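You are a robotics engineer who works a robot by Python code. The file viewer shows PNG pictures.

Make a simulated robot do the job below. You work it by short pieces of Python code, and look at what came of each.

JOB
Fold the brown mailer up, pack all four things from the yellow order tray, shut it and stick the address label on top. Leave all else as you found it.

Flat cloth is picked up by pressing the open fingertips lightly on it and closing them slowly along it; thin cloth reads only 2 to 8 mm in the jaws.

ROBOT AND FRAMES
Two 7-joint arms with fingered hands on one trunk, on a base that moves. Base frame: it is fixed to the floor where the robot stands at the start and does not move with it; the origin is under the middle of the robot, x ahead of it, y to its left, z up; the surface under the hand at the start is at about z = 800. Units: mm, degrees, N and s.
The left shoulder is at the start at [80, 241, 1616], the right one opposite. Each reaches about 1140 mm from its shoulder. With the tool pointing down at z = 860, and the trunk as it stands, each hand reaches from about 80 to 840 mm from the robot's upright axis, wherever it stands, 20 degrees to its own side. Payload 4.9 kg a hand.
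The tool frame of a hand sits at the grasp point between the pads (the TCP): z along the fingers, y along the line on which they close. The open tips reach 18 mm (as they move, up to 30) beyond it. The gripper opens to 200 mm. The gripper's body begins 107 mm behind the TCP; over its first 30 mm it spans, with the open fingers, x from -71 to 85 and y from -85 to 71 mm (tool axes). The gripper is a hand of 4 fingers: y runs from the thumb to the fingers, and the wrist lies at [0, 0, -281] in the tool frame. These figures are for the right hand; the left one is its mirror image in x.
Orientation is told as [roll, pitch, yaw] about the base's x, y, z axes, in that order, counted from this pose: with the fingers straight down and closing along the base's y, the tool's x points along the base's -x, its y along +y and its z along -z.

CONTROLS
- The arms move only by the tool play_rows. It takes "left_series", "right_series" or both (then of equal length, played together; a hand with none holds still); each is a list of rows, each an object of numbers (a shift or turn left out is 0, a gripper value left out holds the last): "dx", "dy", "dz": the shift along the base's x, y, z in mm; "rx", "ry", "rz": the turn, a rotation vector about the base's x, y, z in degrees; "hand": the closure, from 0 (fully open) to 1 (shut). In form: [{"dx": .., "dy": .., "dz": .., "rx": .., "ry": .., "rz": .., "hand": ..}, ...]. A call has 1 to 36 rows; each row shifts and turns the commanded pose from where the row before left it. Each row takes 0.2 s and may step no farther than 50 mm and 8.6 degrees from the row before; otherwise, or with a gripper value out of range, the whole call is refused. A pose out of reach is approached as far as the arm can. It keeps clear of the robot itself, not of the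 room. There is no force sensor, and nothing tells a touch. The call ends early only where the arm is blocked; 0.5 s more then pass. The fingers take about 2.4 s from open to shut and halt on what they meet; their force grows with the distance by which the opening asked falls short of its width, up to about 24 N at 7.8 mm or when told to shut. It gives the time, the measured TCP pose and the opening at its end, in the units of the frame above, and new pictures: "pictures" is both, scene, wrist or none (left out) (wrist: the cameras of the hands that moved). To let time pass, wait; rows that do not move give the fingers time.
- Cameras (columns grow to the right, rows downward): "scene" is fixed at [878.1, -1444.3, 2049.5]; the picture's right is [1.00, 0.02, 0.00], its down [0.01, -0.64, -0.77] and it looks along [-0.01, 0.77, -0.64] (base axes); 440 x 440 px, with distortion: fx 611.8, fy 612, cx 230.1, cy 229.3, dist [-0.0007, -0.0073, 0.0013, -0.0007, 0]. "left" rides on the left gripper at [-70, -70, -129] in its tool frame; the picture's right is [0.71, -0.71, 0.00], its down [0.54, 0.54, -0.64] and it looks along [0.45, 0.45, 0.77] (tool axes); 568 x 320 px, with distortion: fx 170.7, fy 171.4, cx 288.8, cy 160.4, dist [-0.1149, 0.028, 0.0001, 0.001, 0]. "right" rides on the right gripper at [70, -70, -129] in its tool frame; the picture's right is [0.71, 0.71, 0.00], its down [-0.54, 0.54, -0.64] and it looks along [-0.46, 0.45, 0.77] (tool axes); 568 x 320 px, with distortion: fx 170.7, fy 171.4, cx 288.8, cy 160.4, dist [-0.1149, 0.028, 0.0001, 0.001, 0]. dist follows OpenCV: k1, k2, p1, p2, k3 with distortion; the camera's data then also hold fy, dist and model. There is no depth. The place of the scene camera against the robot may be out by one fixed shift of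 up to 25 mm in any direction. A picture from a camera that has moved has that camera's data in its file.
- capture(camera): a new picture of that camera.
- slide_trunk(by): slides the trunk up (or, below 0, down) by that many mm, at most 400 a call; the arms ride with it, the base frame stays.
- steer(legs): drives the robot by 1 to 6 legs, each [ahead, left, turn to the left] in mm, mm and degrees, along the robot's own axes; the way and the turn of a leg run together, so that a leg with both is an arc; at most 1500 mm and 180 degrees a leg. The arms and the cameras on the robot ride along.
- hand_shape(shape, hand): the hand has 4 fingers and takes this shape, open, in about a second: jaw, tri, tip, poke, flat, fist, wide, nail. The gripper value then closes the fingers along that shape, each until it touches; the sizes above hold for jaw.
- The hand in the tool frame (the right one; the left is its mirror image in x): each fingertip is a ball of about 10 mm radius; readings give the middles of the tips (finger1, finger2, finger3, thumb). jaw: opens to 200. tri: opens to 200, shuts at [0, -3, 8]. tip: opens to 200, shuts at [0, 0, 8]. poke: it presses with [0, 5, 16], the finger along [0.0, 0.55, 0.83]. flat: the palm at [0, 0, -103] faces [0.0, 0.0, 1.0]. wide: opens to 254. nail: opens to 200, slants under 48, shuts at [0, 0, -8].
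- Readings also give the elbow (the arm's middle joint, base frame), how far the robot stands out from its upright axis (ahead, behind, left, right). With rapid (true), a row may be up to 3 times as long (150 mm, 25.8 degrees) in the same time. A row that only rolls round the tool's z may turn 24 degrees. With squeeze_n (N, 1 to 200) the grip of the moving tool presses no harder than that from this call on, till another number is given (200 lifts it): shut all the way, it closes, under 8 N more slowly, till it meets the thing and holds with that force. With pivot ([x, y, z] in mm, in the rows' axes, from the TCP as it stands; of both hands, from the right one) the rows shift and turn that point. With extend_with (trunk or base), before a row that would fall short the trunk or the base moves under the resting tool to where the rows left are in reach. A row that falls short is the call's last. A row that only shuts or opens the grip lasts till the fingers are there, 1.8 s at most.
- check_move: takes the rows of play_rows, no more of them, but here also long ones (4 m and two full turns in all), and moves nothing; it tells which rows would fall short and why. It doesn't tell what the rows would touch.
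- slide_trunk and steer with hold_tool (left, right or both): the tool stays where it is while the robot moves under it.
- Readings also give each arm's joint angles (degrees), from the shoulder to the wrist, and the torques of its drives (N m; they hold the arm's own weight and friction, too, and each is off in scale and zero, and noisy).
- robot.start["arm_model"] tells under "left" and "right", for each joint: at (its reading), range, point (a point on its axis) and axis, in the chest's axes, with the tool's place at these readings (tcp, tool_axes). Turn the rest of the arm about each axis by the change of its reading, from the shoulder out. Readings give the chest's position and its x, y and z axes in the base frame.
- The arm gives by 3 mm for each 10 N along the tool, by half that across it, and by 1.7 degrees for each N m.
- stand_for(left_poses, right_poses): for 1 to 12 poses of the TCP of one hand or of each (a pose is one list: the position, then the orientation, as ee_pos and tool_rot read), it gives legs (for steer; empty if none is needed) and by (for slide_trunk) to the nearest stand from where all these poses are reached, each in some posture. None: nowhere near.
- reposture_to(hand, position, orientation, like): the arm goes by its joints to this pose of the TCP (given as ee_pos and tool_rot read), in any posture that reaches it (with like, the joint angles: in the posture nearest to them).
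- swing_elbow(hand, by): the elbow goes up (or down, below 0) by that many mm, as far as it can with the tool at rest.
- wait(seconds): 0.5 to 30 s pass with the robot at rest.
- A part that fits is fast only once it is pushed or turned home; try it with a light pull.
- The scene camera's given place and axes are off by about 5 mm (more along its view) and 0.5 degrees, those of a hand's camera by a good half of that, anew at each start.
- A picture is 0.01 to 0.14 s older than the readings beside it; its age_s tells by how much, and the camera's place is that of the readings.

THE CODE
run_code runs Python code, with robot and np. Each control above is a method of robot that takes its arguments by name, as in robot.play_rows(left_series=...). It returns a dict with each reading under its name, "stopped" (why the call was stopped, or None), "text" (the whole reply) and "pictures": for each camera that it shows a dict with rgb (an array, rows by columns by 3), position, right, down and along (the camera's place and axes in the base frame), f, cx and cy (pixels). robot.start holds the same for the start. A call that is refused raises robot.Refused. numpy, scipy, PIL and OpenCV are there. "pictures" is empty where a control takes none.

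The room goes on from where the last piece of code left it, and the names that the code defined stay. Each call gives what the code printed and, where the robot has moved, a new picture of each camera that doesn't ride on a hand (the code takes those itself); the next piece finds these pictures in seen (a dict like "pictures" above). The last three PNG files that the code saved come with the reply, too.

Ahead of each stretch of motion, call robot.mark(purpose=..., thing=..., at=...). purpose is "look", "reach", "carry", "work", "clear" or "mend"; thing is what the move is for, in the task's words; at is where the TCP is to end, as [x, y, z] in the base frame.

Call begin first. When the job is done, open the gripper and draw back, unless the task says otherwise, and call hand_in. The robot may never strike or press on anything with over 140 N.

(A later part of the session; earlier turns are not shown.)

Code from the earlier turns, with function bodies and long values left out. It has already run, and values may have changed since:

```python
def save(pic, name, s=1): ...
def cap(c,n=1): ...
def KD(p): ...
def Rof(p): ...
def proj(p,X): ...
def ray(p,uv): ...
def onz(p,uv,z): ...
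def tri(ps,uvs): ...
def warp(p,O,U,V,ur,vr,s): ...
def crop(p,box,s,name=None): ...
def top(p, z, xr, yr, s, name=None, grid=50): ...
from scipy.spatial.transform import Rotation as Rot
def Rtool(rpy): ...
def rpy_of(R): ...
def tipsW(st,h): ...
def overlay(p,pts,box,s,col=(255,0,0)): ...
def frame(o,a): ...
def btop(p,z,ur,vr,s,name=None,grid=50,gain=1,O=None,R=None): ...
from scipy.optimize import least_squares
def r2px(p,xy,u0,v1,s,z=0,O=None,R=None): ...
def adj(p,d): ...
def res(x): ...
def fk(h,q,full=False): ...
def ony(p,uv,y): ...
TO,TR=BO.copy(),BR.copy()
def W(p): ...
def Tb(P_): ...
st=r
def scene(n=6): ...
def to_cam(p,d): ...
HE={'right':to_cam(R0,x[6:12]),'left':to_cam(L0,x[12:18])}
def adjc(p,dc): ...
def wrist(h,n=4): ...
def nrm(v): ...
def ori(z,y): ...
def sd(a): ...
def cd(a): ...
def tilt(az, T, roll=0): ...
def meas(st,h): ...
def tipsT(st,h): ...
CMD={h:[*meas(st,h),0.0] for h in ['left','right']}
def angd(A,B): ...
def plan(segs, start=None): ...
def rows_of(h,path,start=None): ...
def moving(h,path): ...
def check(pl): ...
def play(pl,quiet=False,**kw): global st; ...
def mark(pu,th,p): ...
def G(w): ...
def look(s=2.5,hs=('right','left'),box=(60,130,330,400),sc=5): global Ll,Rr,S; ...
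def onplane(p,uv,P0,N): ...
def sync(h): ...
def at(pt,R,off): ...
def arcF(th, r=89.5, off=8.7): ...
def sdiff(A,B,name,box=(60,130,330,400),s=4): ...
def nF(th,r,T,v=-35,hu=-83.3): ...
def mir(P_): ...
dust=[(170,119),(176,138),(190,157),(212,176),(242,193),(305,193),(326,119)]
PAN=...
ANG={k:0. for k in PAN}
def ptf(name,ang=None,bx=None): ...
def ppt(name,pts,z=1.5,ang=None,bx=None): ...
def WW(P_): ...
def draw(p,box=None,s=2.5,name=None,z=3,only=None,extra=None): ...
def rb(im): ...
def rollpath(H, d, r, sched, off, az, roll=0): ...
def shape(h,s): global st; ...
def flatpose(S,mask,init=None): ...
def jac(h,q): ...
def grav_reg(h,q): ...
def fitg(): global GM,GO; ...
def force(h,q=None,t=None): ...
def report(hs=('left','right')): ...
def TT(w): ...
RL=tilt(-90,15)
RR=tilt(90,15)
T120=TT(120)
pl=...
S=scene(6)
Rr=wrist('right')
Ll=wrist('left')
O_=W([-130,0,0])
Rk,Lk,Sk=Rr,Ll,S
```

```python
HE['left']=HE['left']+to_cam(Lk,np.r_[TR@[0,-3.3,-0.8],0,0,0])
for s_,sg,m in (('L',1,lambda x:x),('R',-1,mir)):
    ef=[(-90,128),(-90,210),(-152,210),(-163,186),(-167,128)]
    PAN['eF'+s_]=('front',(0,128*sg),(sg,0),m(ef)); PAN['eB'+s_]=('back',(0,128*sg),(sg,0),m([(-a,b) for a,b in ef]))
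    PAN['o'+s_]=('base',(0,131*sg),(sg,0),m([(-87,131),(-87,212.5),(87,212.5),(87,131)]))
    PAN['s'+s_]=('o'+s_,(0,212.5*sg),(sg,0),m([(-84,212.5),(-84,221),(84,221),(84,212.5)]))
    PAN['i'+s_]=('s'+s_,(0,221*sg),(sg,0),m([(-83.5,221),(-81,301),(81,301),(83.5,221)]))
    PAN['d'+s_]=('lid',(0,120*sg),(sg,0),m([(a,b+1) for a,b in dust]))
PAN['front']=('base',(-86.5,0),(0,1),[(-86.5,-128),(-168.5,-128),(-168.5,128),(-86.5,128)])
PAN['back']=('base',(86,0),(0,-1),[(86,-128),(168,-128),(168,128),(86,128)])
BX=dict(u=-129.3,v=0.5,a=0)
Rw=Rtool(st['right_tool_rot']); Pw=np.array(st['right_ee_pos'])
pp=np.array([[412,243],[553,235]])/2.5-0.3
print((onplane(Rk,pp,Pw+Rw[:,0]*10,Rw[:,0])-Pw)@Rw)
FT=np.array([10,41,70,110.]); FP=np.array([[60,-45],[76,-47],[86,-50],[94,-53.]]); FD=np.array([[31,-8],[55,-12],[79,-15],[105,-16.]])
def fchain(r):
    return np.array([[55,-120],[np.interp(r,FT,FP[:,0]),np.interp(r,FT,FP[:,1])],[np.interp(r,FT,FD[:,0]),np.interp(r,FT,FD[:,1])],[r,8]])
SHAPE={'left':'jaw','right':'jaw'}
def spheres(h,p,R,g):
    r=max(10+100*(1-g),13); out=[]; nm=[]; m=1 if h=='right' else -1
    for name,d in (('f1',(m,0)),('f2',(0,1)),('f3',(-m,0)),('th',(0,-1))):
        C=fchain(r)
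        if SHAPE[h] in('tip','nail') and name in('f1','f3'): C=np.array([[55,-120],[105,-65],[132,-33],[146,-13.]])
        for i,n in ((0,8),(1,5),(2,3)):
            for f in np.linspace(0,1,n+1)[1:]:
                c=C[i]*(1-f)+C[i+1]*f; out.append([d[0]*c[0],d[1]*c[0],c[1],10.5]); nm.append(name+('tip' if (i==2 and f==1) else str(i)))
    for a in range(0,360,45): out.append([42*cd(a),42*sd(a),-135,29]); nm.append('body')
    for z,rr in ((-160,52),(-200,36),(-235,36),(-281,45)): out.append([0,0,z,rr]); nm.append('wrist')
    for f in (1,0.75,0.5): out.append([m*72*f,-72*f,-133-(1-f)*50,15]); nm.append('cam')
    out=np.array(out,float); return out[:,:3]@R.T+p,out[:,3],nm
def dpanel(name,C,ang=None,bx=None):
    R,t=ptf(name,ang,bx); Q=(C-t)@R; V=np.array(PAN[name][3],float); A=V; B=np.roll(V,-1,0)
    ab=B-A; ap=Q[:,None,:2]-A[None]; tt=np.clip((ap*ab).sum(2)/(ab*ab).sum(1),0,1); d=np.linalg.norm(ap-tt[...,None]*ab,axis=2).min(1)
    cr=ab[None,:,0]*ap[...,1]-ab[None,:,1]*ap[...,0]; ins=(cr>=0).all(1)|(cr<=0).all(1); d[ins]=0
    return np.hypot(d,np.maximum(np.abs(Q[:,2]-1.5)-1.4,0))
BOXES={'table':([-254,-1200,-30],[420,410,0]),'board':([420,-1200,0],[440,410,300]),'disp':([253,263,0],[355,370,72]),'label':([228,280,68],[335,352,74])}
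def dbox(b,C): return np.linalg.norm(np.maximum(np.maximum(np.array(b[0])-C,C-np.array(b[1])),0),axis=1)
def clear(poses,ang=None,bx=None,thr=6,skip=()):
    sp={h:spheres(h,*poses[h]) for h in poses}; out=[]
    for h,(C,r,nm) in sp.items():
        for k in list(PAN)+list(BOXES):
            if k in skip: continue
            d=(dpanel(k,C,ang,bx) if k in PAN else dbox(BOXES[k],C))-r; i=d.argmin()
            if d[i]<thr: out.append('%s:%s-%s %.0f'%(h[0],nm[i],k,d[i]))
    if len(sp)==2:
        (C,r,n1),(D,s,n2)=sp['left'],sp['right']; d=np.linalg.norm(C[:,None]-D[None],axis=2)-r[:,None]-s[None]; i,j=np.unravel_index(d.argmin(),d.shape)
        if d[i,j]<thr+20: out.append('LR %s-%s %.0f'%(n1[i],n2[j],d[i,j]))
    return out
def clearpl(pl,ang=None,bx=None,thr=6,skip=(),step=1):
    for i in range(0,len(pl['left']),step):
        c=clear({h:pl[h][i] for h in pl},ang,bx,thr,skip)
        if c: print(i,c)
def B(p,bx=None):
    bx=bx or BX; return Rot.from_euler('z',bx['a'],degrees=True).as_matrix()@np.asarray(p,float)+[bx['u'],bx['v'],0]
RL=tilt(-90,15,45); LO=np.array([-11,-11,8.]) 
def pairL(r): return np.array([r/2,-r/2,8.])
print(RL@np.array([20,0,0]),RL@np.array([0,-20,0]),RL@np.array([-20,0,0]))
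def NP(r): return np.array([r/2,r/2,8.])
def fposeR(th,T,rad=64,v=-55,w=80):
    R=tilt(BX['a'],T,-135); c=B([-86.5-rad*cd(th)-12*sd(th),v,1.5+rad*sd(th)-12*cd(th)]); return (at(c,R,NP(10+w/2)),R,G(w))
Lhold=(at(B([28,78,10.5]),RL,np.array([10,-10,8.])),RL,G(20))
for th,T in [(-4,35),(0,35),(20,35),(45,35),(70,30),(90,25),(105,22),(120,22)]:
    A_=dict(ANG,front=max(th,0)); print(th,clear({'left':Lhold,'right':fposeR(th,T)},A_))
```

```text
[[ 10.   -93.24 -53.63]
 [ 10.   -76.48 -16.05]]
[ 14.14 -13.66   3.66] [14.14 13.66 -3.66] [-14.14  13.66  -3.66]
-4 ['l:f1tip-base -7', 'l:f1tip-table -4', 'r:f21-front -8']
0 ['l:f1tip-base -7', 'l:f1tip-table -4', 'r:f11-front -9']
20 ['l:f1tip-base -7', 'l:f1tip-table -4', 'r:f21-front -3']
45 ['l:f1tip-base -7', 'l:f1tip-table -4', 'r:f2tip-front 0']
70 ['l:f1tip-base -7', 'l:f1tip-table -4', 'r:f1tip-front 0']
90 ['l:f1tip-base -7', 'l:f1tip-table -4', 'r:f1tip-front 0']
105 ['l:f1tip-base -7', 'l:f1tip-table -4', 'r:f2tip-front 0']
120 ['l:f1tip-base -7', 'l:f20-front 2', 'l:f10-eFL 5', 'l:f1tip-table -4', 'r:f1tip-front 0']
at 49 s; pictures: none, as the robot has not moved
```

```python
FP=np.array([[64,-45],[82,-49],[92,-53],[95,-54.]]); FD=np.array([[32,-8],[56,-12],[77,-15],[105,-16.]])
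Lhold=(at(B([40,78,10.0]),RL,np.array([-10,-10,8.])),RL,G(20))
for th,T in [(105,22),(120,22)]: print(th,clear({'left':Lhold,'right':fposeR(th,T)},dict(ANG,front=th)))
F0=fposeR(-3,32,70)
pl=plan([dict(left=(CMD['left'][0]+[6,0,22],None),right=(CMD['right'][0]+[6,0,25],None),v=15),
         dict(left=(Lhold[0]+[0,20,35],RL,G(40)),right=([-235,-130,95],tilt(40,18,-80),G(90)),v=35),
         dict(left=(Lhold[0]+[0,0,10],RL,G(20)),right=(F0[0]+[-32,0,35],F0[1],F0[2]),v=30),
         dict(left=Lhold,right=(F0[0]+[-32,0,-3],F0[1]),v=14),
         dict(right=F0,v=12)])
check(pl); clearpl(pl)
```

```text
105 ['l:f1tip-base -3', 'l:f1tip-table -1', 'r:f2tip-front 0']
120 ['l:f1tip-base -3', 'l:f1tip-table -1', 'r:f1tip-front 0']
left 19 rows: every row is in reach
left fingertips at the last pose, as now bent (base frame): [[528.0, 40.0, 799.0], [567.0, -47.0, 825.0], [656.0, -5.0, 824.0], [617.0, 80.0, 799.0]]
right 19 rows: every row is in reach
right fingertips at the last pose, as now bent (base frame): [[473.0, -221.0, 778.0], [432.0, -131.0, 778.0], [509.0, -97.0, 831.0], [550.0, -187.0, 830.0]]
13 ['l:f1tip-base 3']
14 ['l:f1tip-base -0', 'l:f1tip-table 3']
15 ['l:f1tip-base -3', 'l:f1tip-table -1']
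16 ['l:f1tip-base -3', 'l:f1tip-table -0']
17 ['l:f1tip-base -3', 'l:f1tip-table -1', 'r:f22-front 1']
18 ['l:f1tip-base -3', 'l:f1tip-table -1', 'r:f22-front -5']
at 49 s; pictures: scene
```

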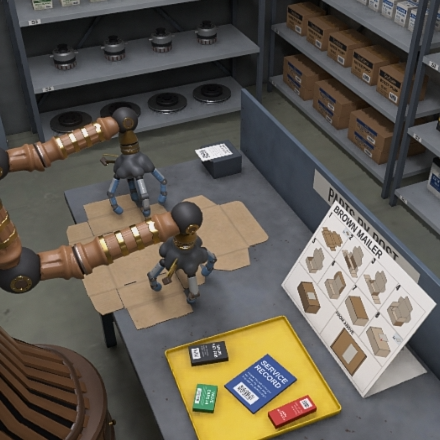

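```python
mark('reach','brown mailer',F0[0])
if play(pl):
    mark('work','brown mailer',fposeR(60,30)[0])
    pl=plan([dict(right=fposeR(th,T,rad),v=14) for th,T,rad in [(10,32,69),(22,32,67),(35,32,65),(48,31,64),(60,30,64)]])
    play(pl)
ANG['front']=60
def view(box=(0,130,310,350),sc=4.5,only=None):
    global S,Rr,Ll
    S=scene(4); Rr=wrist('right',3); Ll=wrist('left',3)
    draw(S,box,sc,'a.png',z=1.5,only=only); draw(Rr,name='b.png',z=1.5,only=only); draw(Ll,name='c.png',z=1.5,only=only)
view()
```

```text
left pos [-89.54  66.07  22.5 ] err [-0.24 -0.84  1.11] rot [ 0.33  0.16 -0.02] w 19.7 F [  1.13  -0.69 -12.98] 
   q [11.5, -3.4, -21.5, 101.5, 13.4, -95.6, -123.0] tips [[-17.8, -0.4, 7.0], [-0.2, 18.6, 8.2], [20.6, -0.5, 8.4], [-0.7, -16.7, 7.4]]
right pos [-259.34  -56.63   10.9 ] err [-0.01 -2.13 -0.47] rot [ 0.26  0.31 -0.19] w 79.3 F [ 0.85 -0.11  1.29] 
   q [-23.1, -32.8, -19.5, 115.9, -33.1, -61.4, -87.6] tips [[49.9, -0.3, 8.4], [-0.8, 49.9, 8.1], [-49.4, 0.0, 8.2], [-0.1, -50.1, 8.1]]
left pos [-89.06  63.99  27.  ] err [ 0.24 -2.92  5.61] rot [ 0.19 -0.12 -0.  ] w 19.0 F [  0.4    1.53 -20.1 ] 
   q [11.4, -3.3, -21.6, 101.9, 13.3, -95.8, -122.9] tips [[-18.1, -1.3, 8.0], [-0.2, 18.6, 8.2], [20.6, -0.5, 8.4], [0.0, -18.7, 8.5]]
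right pos [-232.09  -57.55   75.2 ] err [-0.52 -3.05 -0.33] rot [ 0.02  0.49 -0.01] w 79.4 F [4.65 2.33 4.08] 
   q [-23.1, -29.8, -18.7, 124.2, -27.8, -72.5, -94.8] tips [[50.7, -0.3, 9.3], [2.1, 49.8, 8.2], [-49.4, 0.0, 8.2], [-0.1, -50.1, 8.1]]
at 55 s; pictures: scene, a.png, b.png, c.png
```

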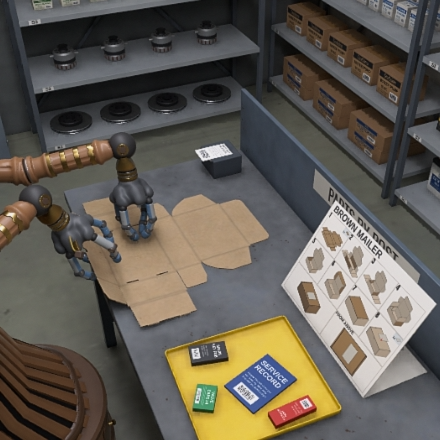

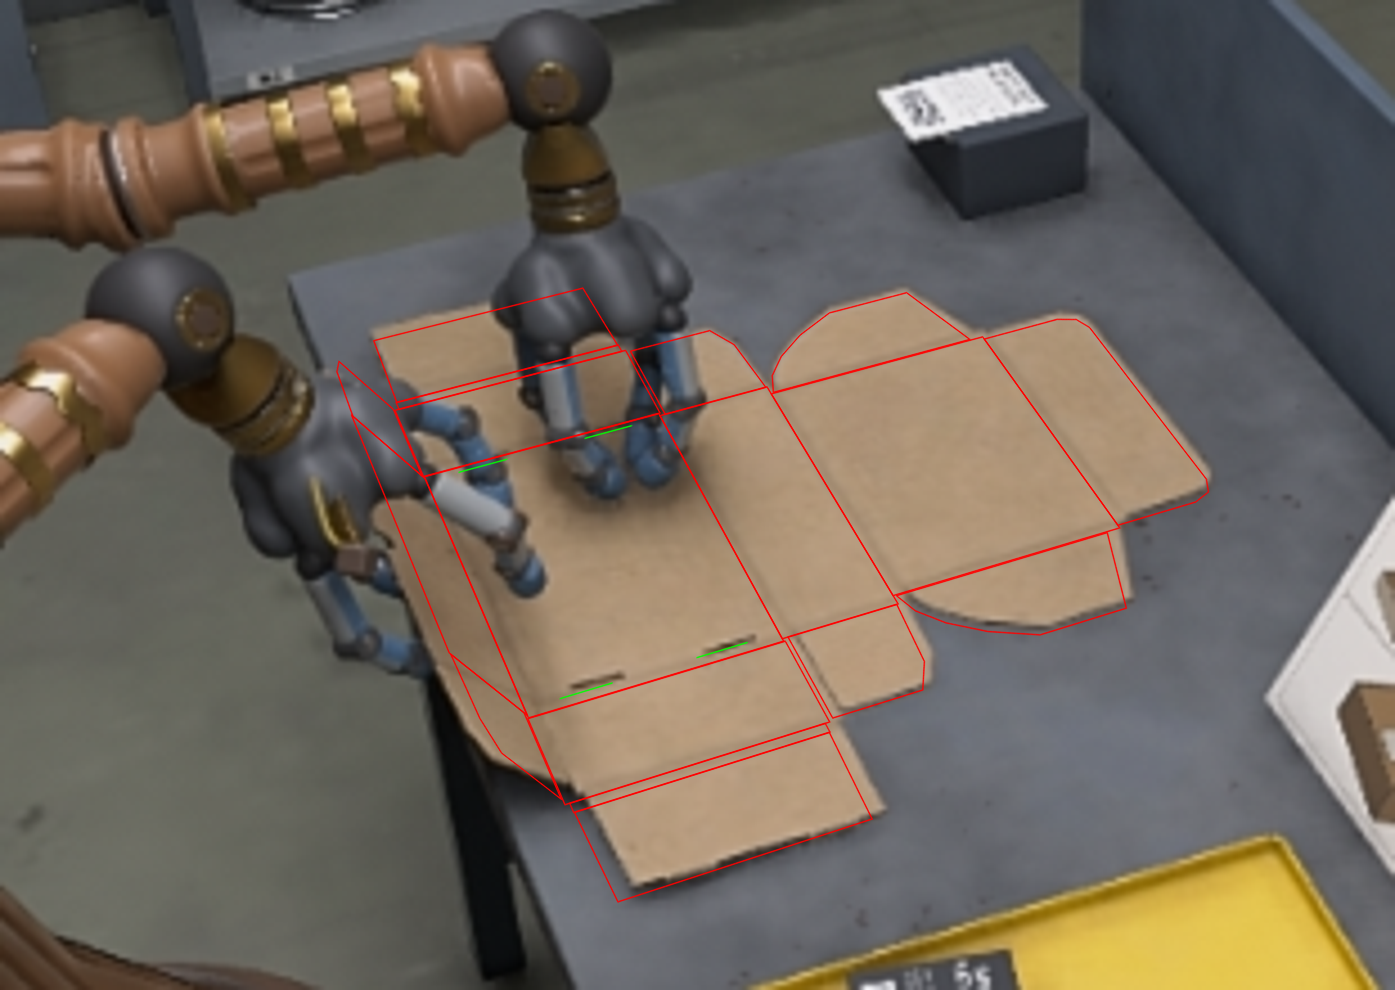

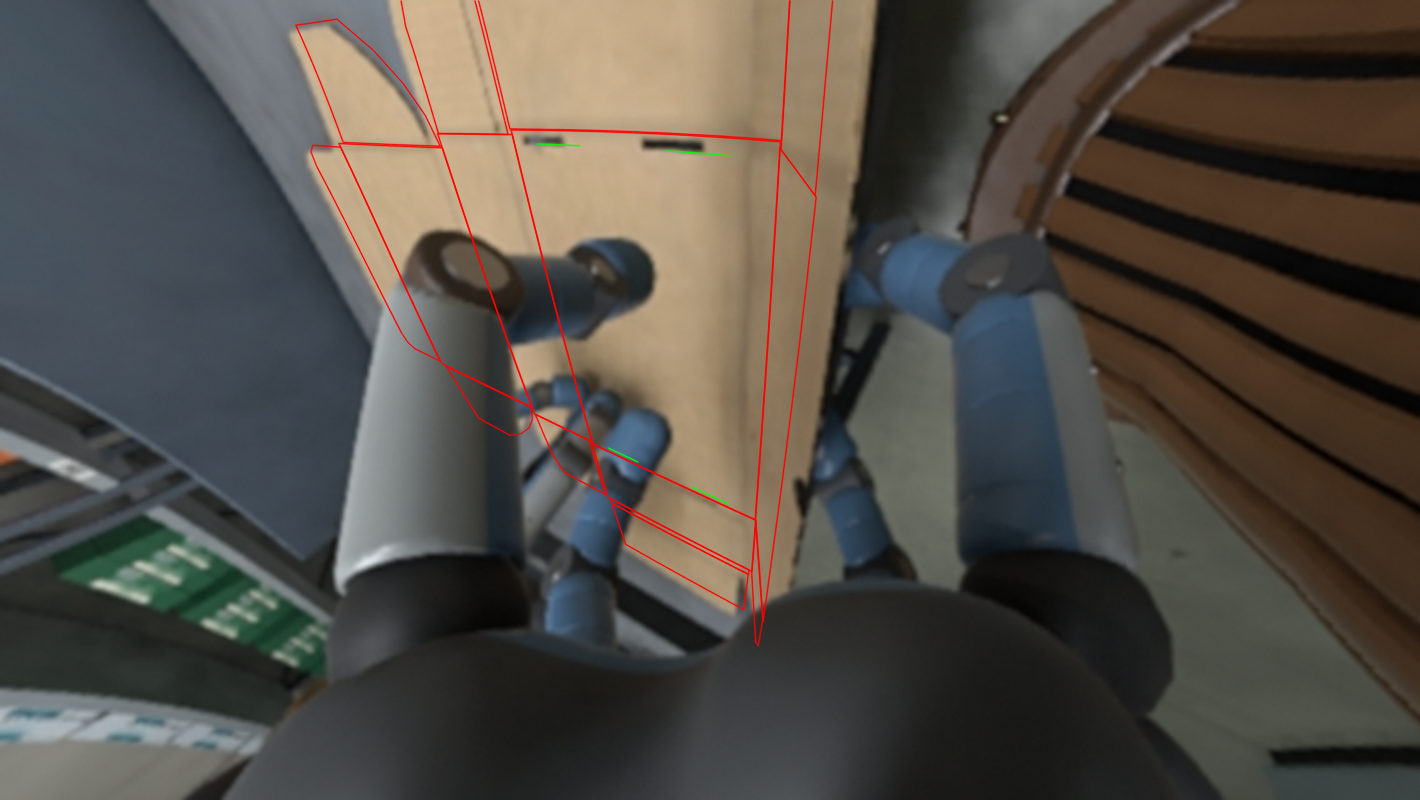

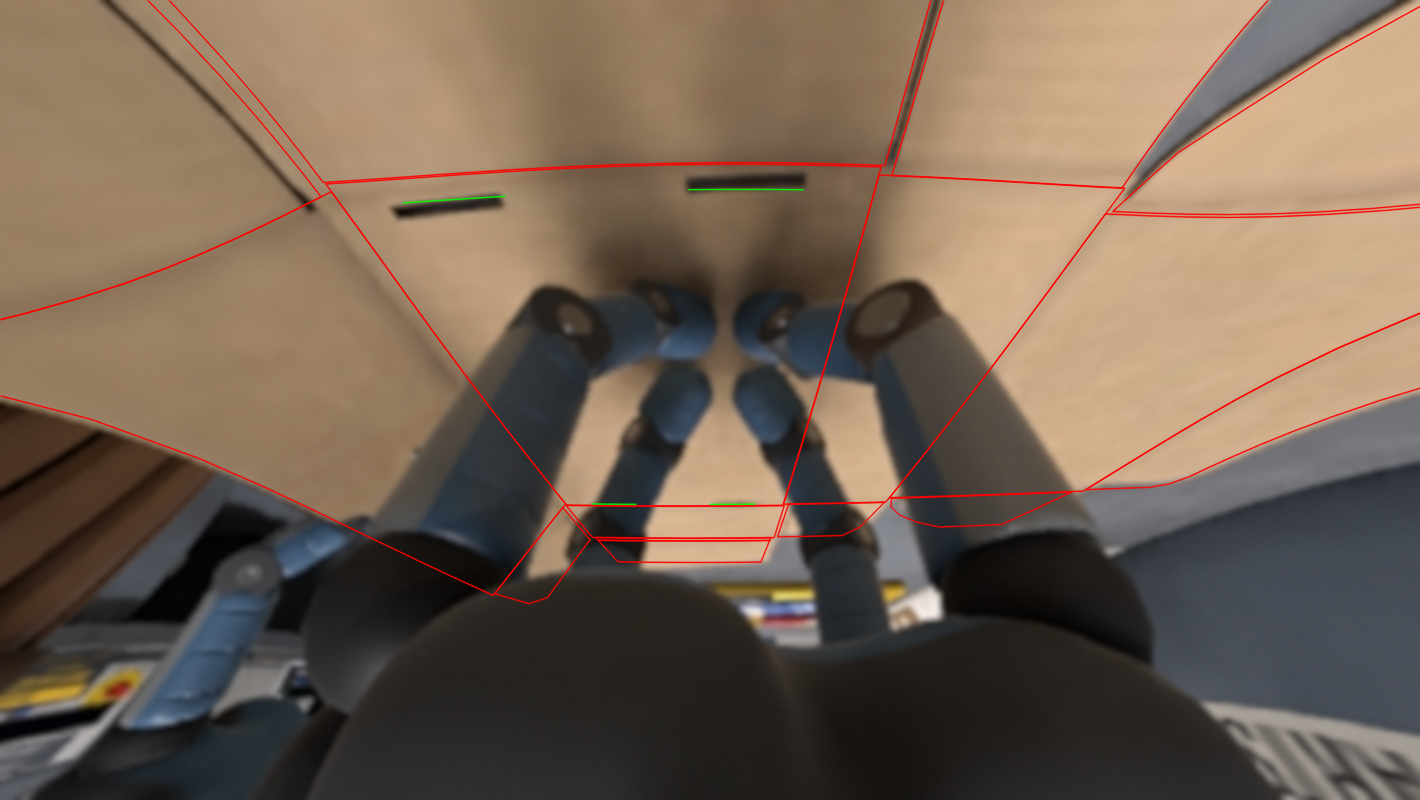

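```python
BX=dict(u=-125.5,v=0.5,a=1.6)
mark('work','brown mailer',fposeR(90,25)[0])
pl=plan([dict(left=(CMD['left'][0]+[0,0,-7],None),right=fposeR(64,29,67,-53),v=3)]+[dict(right=fposeR(th,T,rad,-52),v=10) for th,T,rad in [(76,27,68),(90,25,68)]])
play(pl)
ANG['front']=90
view()
```

```text
left pos [-87.24  65.58  24.8 ] err [ 2.06 -1.33 10.41] rot [ 0.34 -0.54  0.07] w 20.5 F [ -1.26   0.76 -28.83] 
   q [11.5, -3.5, -21.5, 101.5, 13.1, -94.9, -123.3] tips [[-18.7, 0.9, 7.6], [-0.2, 18.6, 8.2], [20.6, -0.5, 8.4], [0.0, -17.8, 7.1]]
right pos [-195.41  -56.04   91.6 ] err [-1.55 -2.61 -0.09] rot [ 0.14  0.45 -0.13] w 79.4 F [ 3.37 -0.33  3.49] 
   q [-21.8, -23.0, -16.0, 124.7, -19.6, -81.6, -102.1] tips [[50.2, 0.8, 8.5], [-0.1, 50.4, 8.0], [-49.4, 0.0, 8.2], [-0.1, -50.1, 8.1]]
at 57 s; pictures: scene, a.png, b.png, c.png
```

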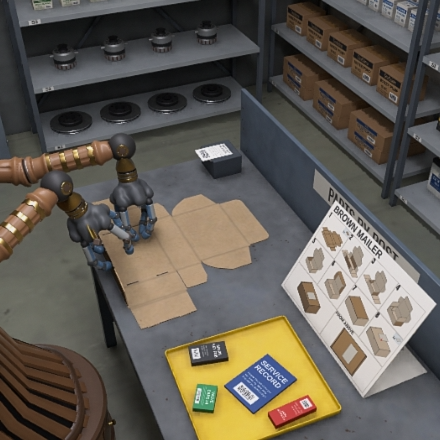

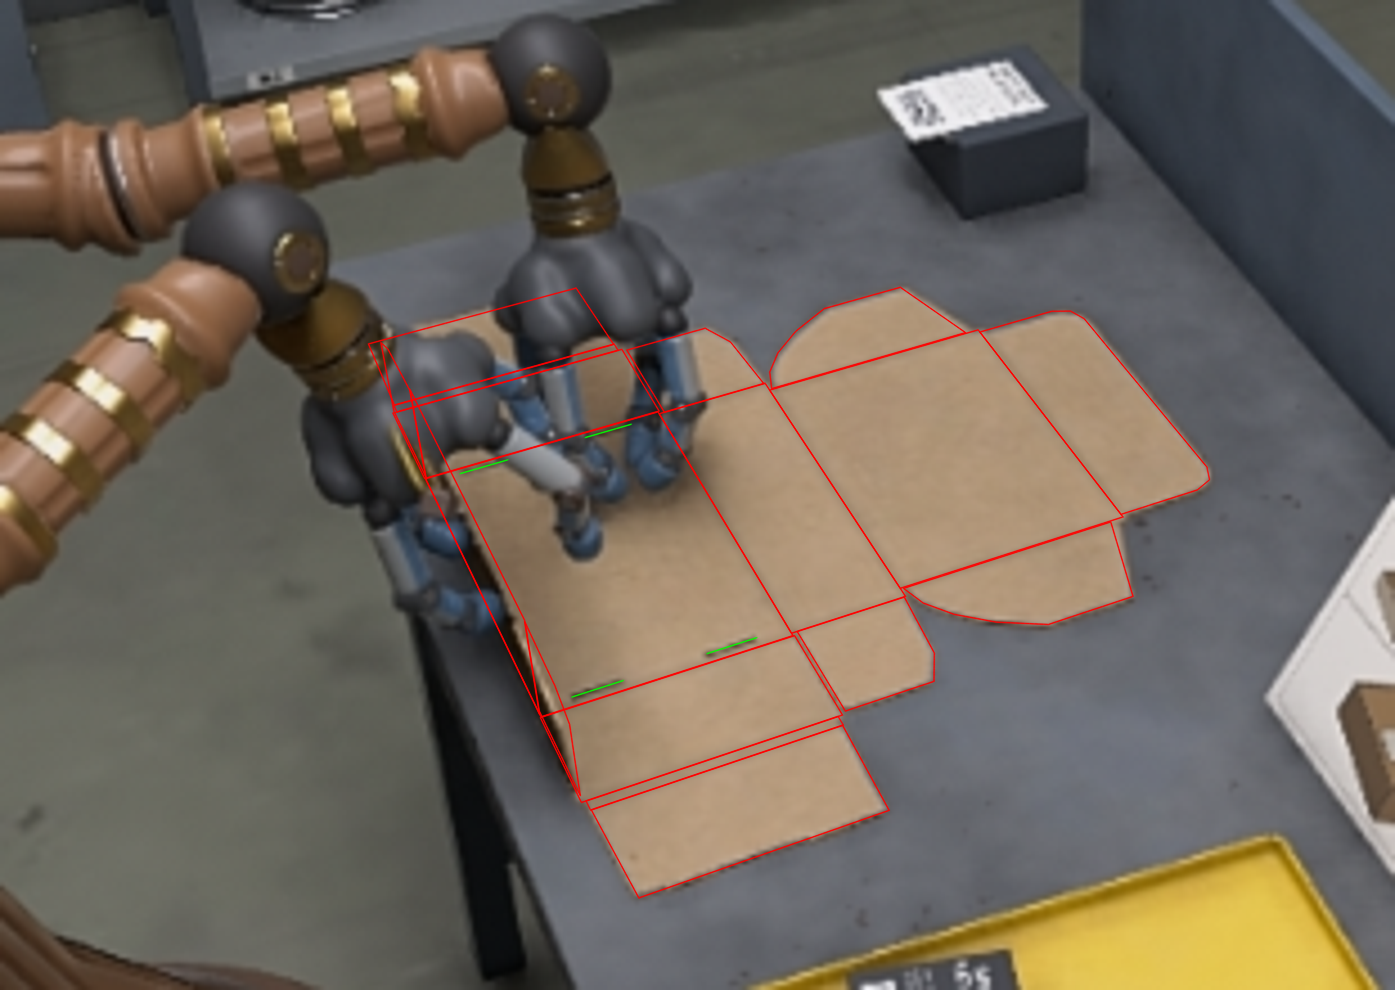

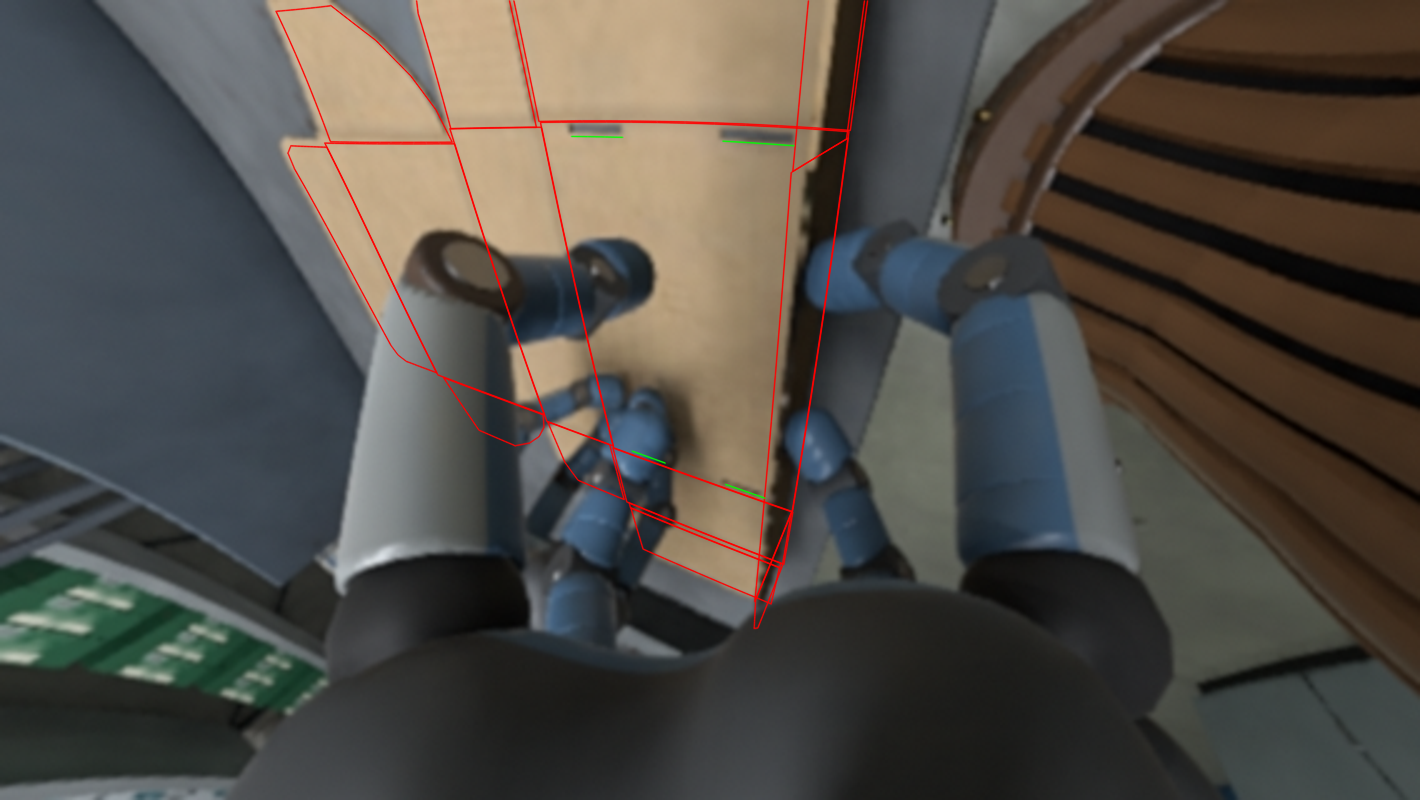

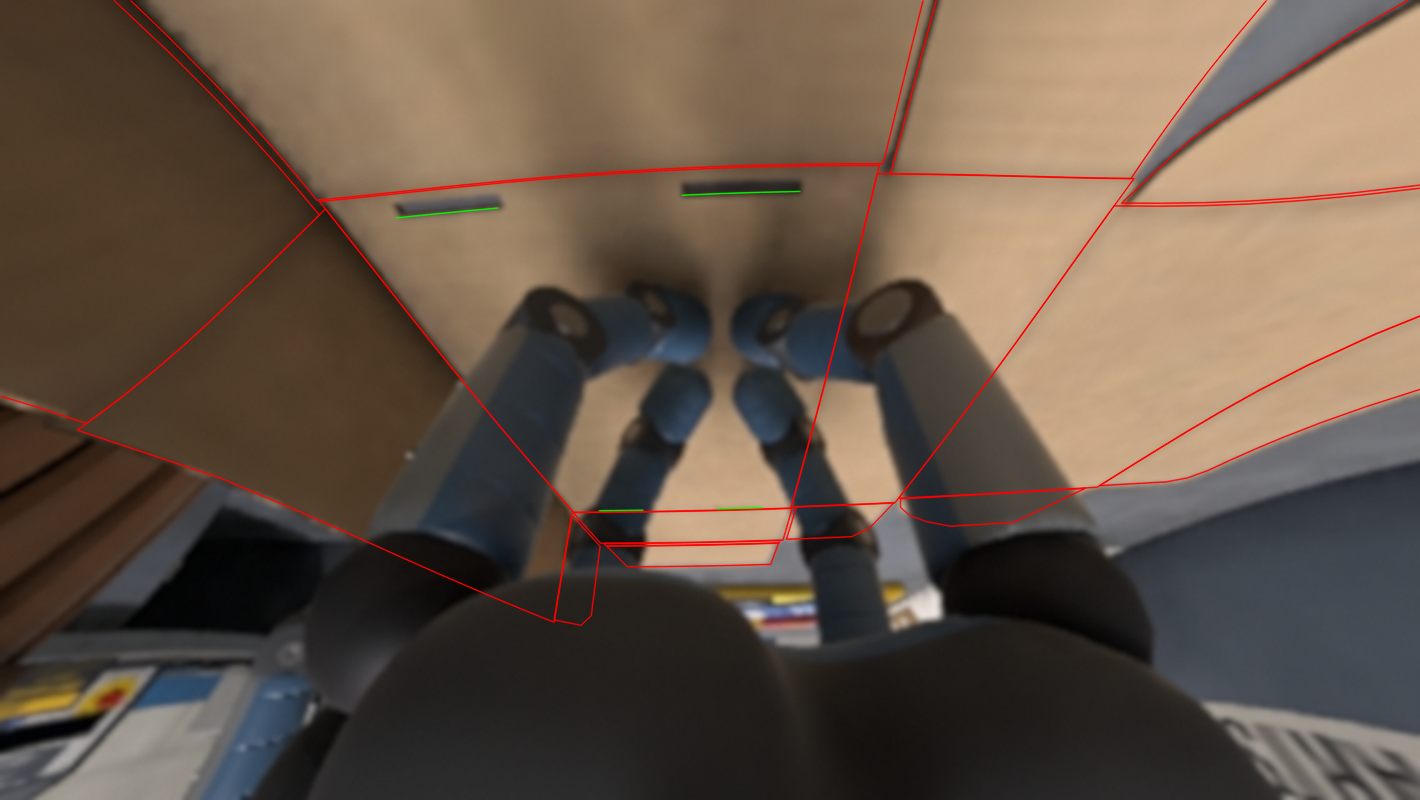

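```python
print(clear({'left':(meas(st,'left')[0],CMD['left'][1],CMD['left'][2]),'right':fposeR(128,22,67,-54)},dict(ANG,front=124),thr=12))
mark('work','brown mailer',fposeR(127,22)[0])
play(plan([dict(right=fposeR(th,T,rad,-54),v=10) for th,T,rad in [(102,24,67),(115,23,66.5),(127,22,66)]]))
ANG['front']=122
Ll=wrist('left',2); draw(Ll,name='d.png',z=1.5); Lov=Ll; Rov=wrist('right',2)
play(plan([dict(right=fposeR(th,T,rad,-54),v=12) for th,T,rad in [(112,22,66),(98,22,66),(84,22,66)]]))
ANG['front']=84
view()
draw(Rov,name='a.png',z=1.5,only=['base'])
```

```text
['l:f1tip-base 0', 'l:f1tip-table 3', 'r:f2tip-front -5', 'LR body-f30 21']
left pos [-85.98  66.44  25.9 ] err [ 3.32 -0.47 11.51] rot [ 0.34 -0.68  0.09] w 18.7 F [ -0.37   1.31 -30.33] 
   q [11.4, -3.5, -21.5, 101.7, 13.1, -95.0, -123.2] tips [[-18.9, -0.4, 7.8], [-0.2, 18.6, 8.2], [20.6, -0.5, 8.4], [0.3, -17.5, 7.8]]
right pos [-151.53  -55.37   84.5 ] err [-0.97 -1.15  2.41] rot [ 0.38  0.37 -0.07] w 78.9 F [ 4.21  0.26 -0.99] 
   q [-20.1, -16.5, -13.6, 120.0, -14.4, -85.0, -105.4] tips [[50.2, 0.8, 8.5], [-1.0, 48.6, 8.0], [-49.4, 0.0, 8.2], [-0.1, -50.1, 8.1]]
left pos [-87.48  64.81  26.2 ] err [ 1.82 -2.1  11.81] rot [ 0.27 -0.61  0.07] w 20.7 F [ -0.34   1.97 -29.6 ] 
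   q [11.4, -3.4, -21.5, 101.6, 13.2, -95.2, -123.1] tips [[-18.9, -0.4, 7.8], [-0.2, 18.6, 8.2], [20.6, -0.5, 8.4], [-0.1, -19.1, 7.4]]
right pos [-199.93  -57.06   86.3 ] err [-0.42 -1.48 -0.25] rot [0.31 0.3  0.1 ] w 79.9 F [0.96 0.2  1.42] 
   q [-20.2, -22.2, -16.1, 124.2, -17.3, -83.9, -103.7] tips [[50.2, 0.8, 8.5], [0.0, 50.3, 7.6], [-49.4, 0.0, 8.2], [-0.1, -50.1, 8.1]]
at 61 s; pictures: scene, b.png, c.png, a.png
```

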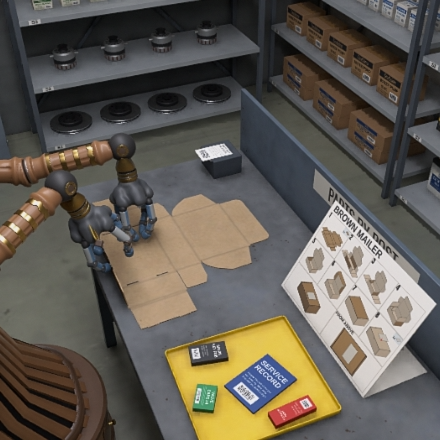

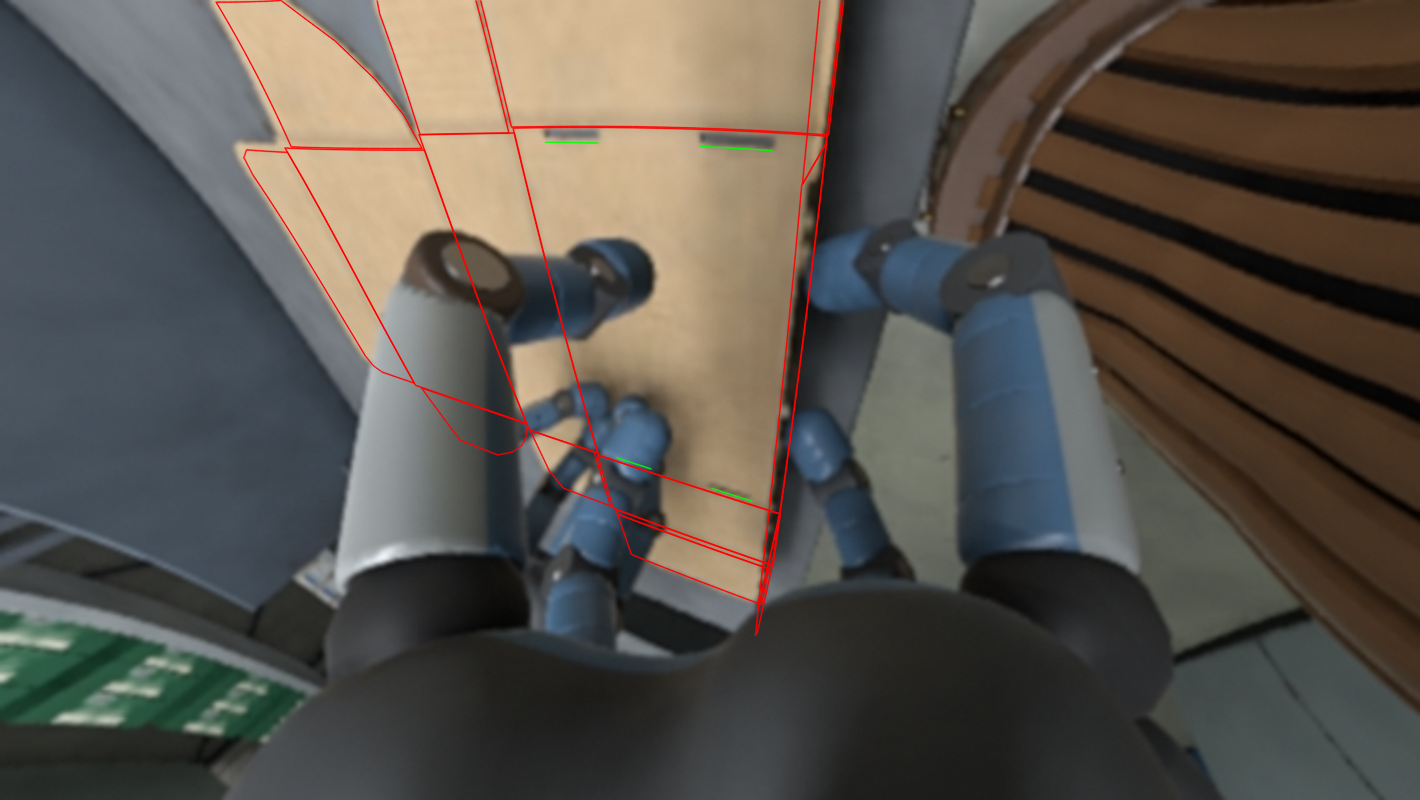

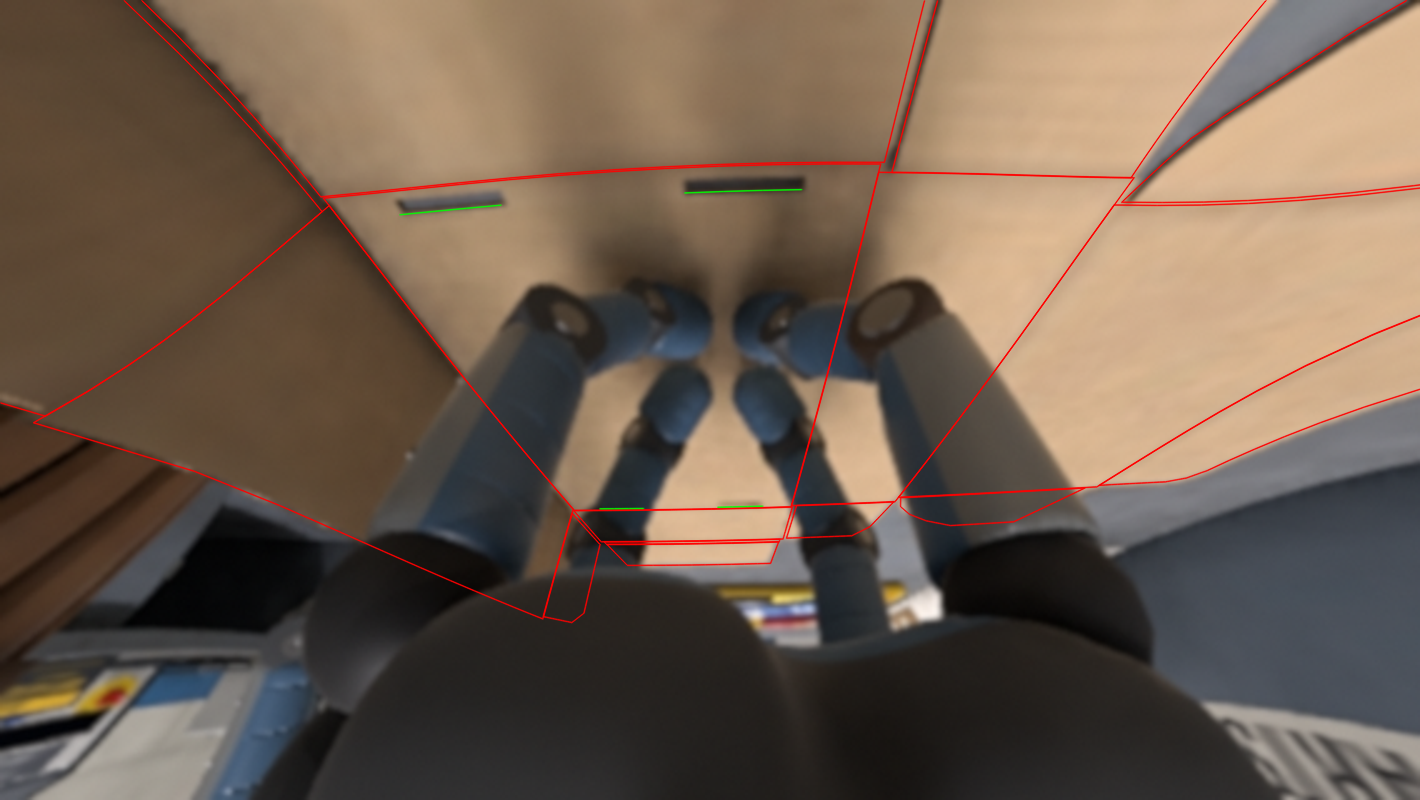

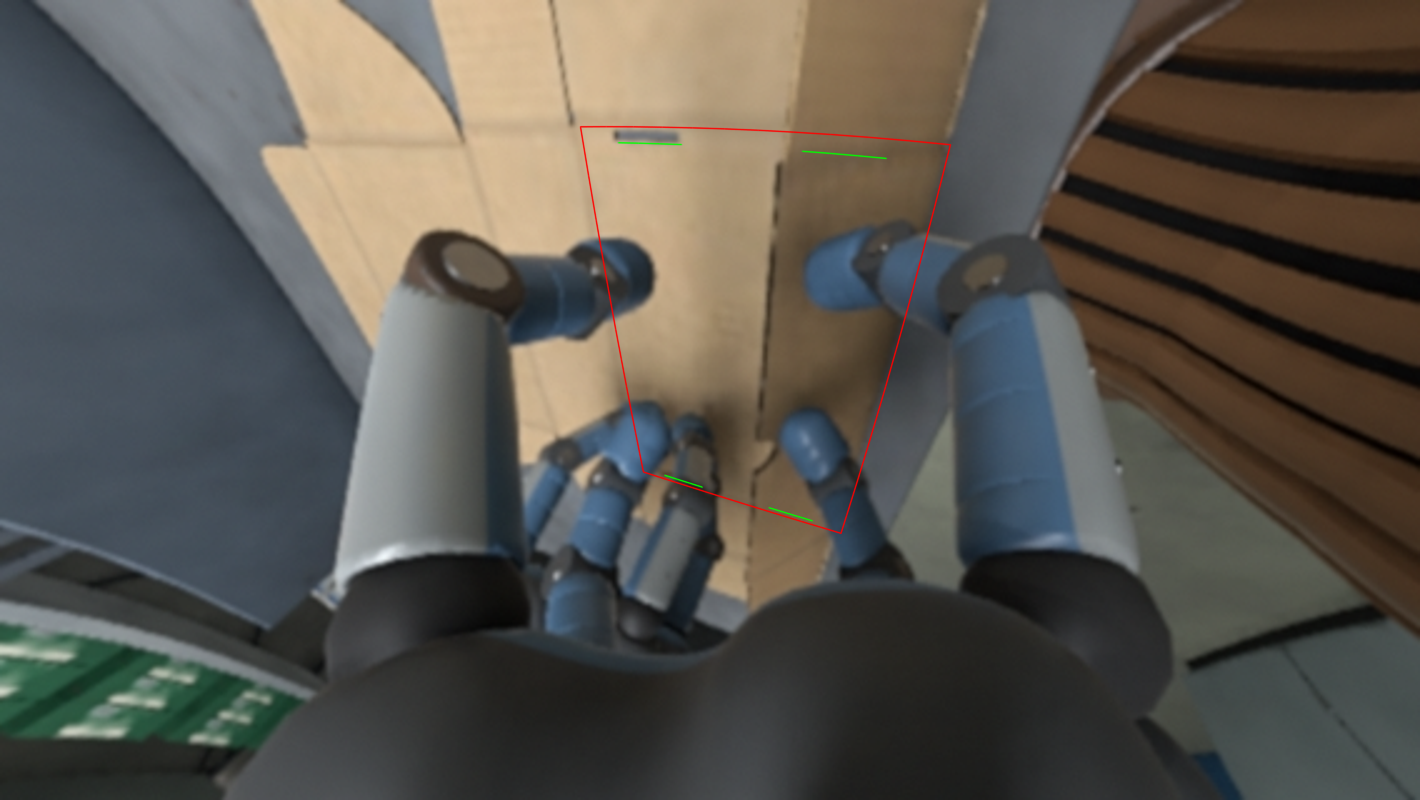

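```python
play(plan([dict(right=fposeR(th,T,rad,-54),v=12) for th,T,rad in [(70,22,66)]]))
ANG['front']=76
view()
def fit(obs,params,show=True):
    # obs: (pic, panel, (u,v) flat or ((u,v),(u,v)) line, pixel in 1x coords)
    def setp(x):
        a=dict(ANG); b=dict(BX)
        for k,v in zip(params,x):
            if k in b: b[k]=v
            else: a[k]=v
        return a,b
    def f(x):
        a,b=setp(x); r=[]
        for p,pn,g,px in obs:
            g=np.array(g,float); d=ray(p,px)[0]@TR; c=Tb(p['position']); Q=ppt(pn,g,1.5,a,b); sc=p['f']/np.linalg.norm(Q.mean(0)-c)
            if len(Q)==1: r+=list(np.cross(d,Q[0]-c)*sc)
            else:
                n=nrm(np.cross(Q[0]-c,Q[1]-c)); r.append(d@n*p['f'])
        return np.array(r)
    x0=[BX[k] if k in BX else ANG[k] for k in params]
    s=least_squares(f,x0); a,b=setp(s.x)
    if show: print(dict(zip(params,s.x.round(1))),'res',s.fun.round(1))
    return a,b
def px(x,y,s=2.5,o=(0,0)): return ((x+.5)/s-.5+o[0],(y+.5)/s-.5+o[1])
fit([(Rov,'front',((-168.5,-100),(-168.5,100)),px(778,180)),(Rov,'front',((-168.5,-100),(-168.5,100)),px(765,380))],['front'])
```

```text
left pos [-87.35  64.86  26.2 ] err [ 1.95 -2.05 11.81] rot [ 0.27 -0.61  0.07] w 20.7 F [ -0.28   2.29 -29.27] 
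   q [11.4, -3.4, -21.5, 101.6, 13.2, -95.2, -123.2] tips [[-18.9, -0.4, 7.8], [-0.2, 18.6, 8.2], [20.6, -0.5, 8.4], [-0.1, -19.1, 7.4]]
right pos [-214.65  -58.3    80.1 ] err [-0.13 -2.3   0.02] rot [0.31 0.3  0.  ] w 78.8 F [ 1.4  -0.1  -1.07] 
   q [-20.8, -24.2, -16.5, 124.4, -18.2, -82.4, -102.6] tips [[49.7, -0.4, 9.0], [-0.6, 48.5, 7.9], [-49.4, 0.0, 8.2], [-0.1, -50.1, 8.1]]
{'front': np.float64(128.5)} res [-0.1  0.1]
at 62 s; pictures: scene, a.png, b.png, c.png
```

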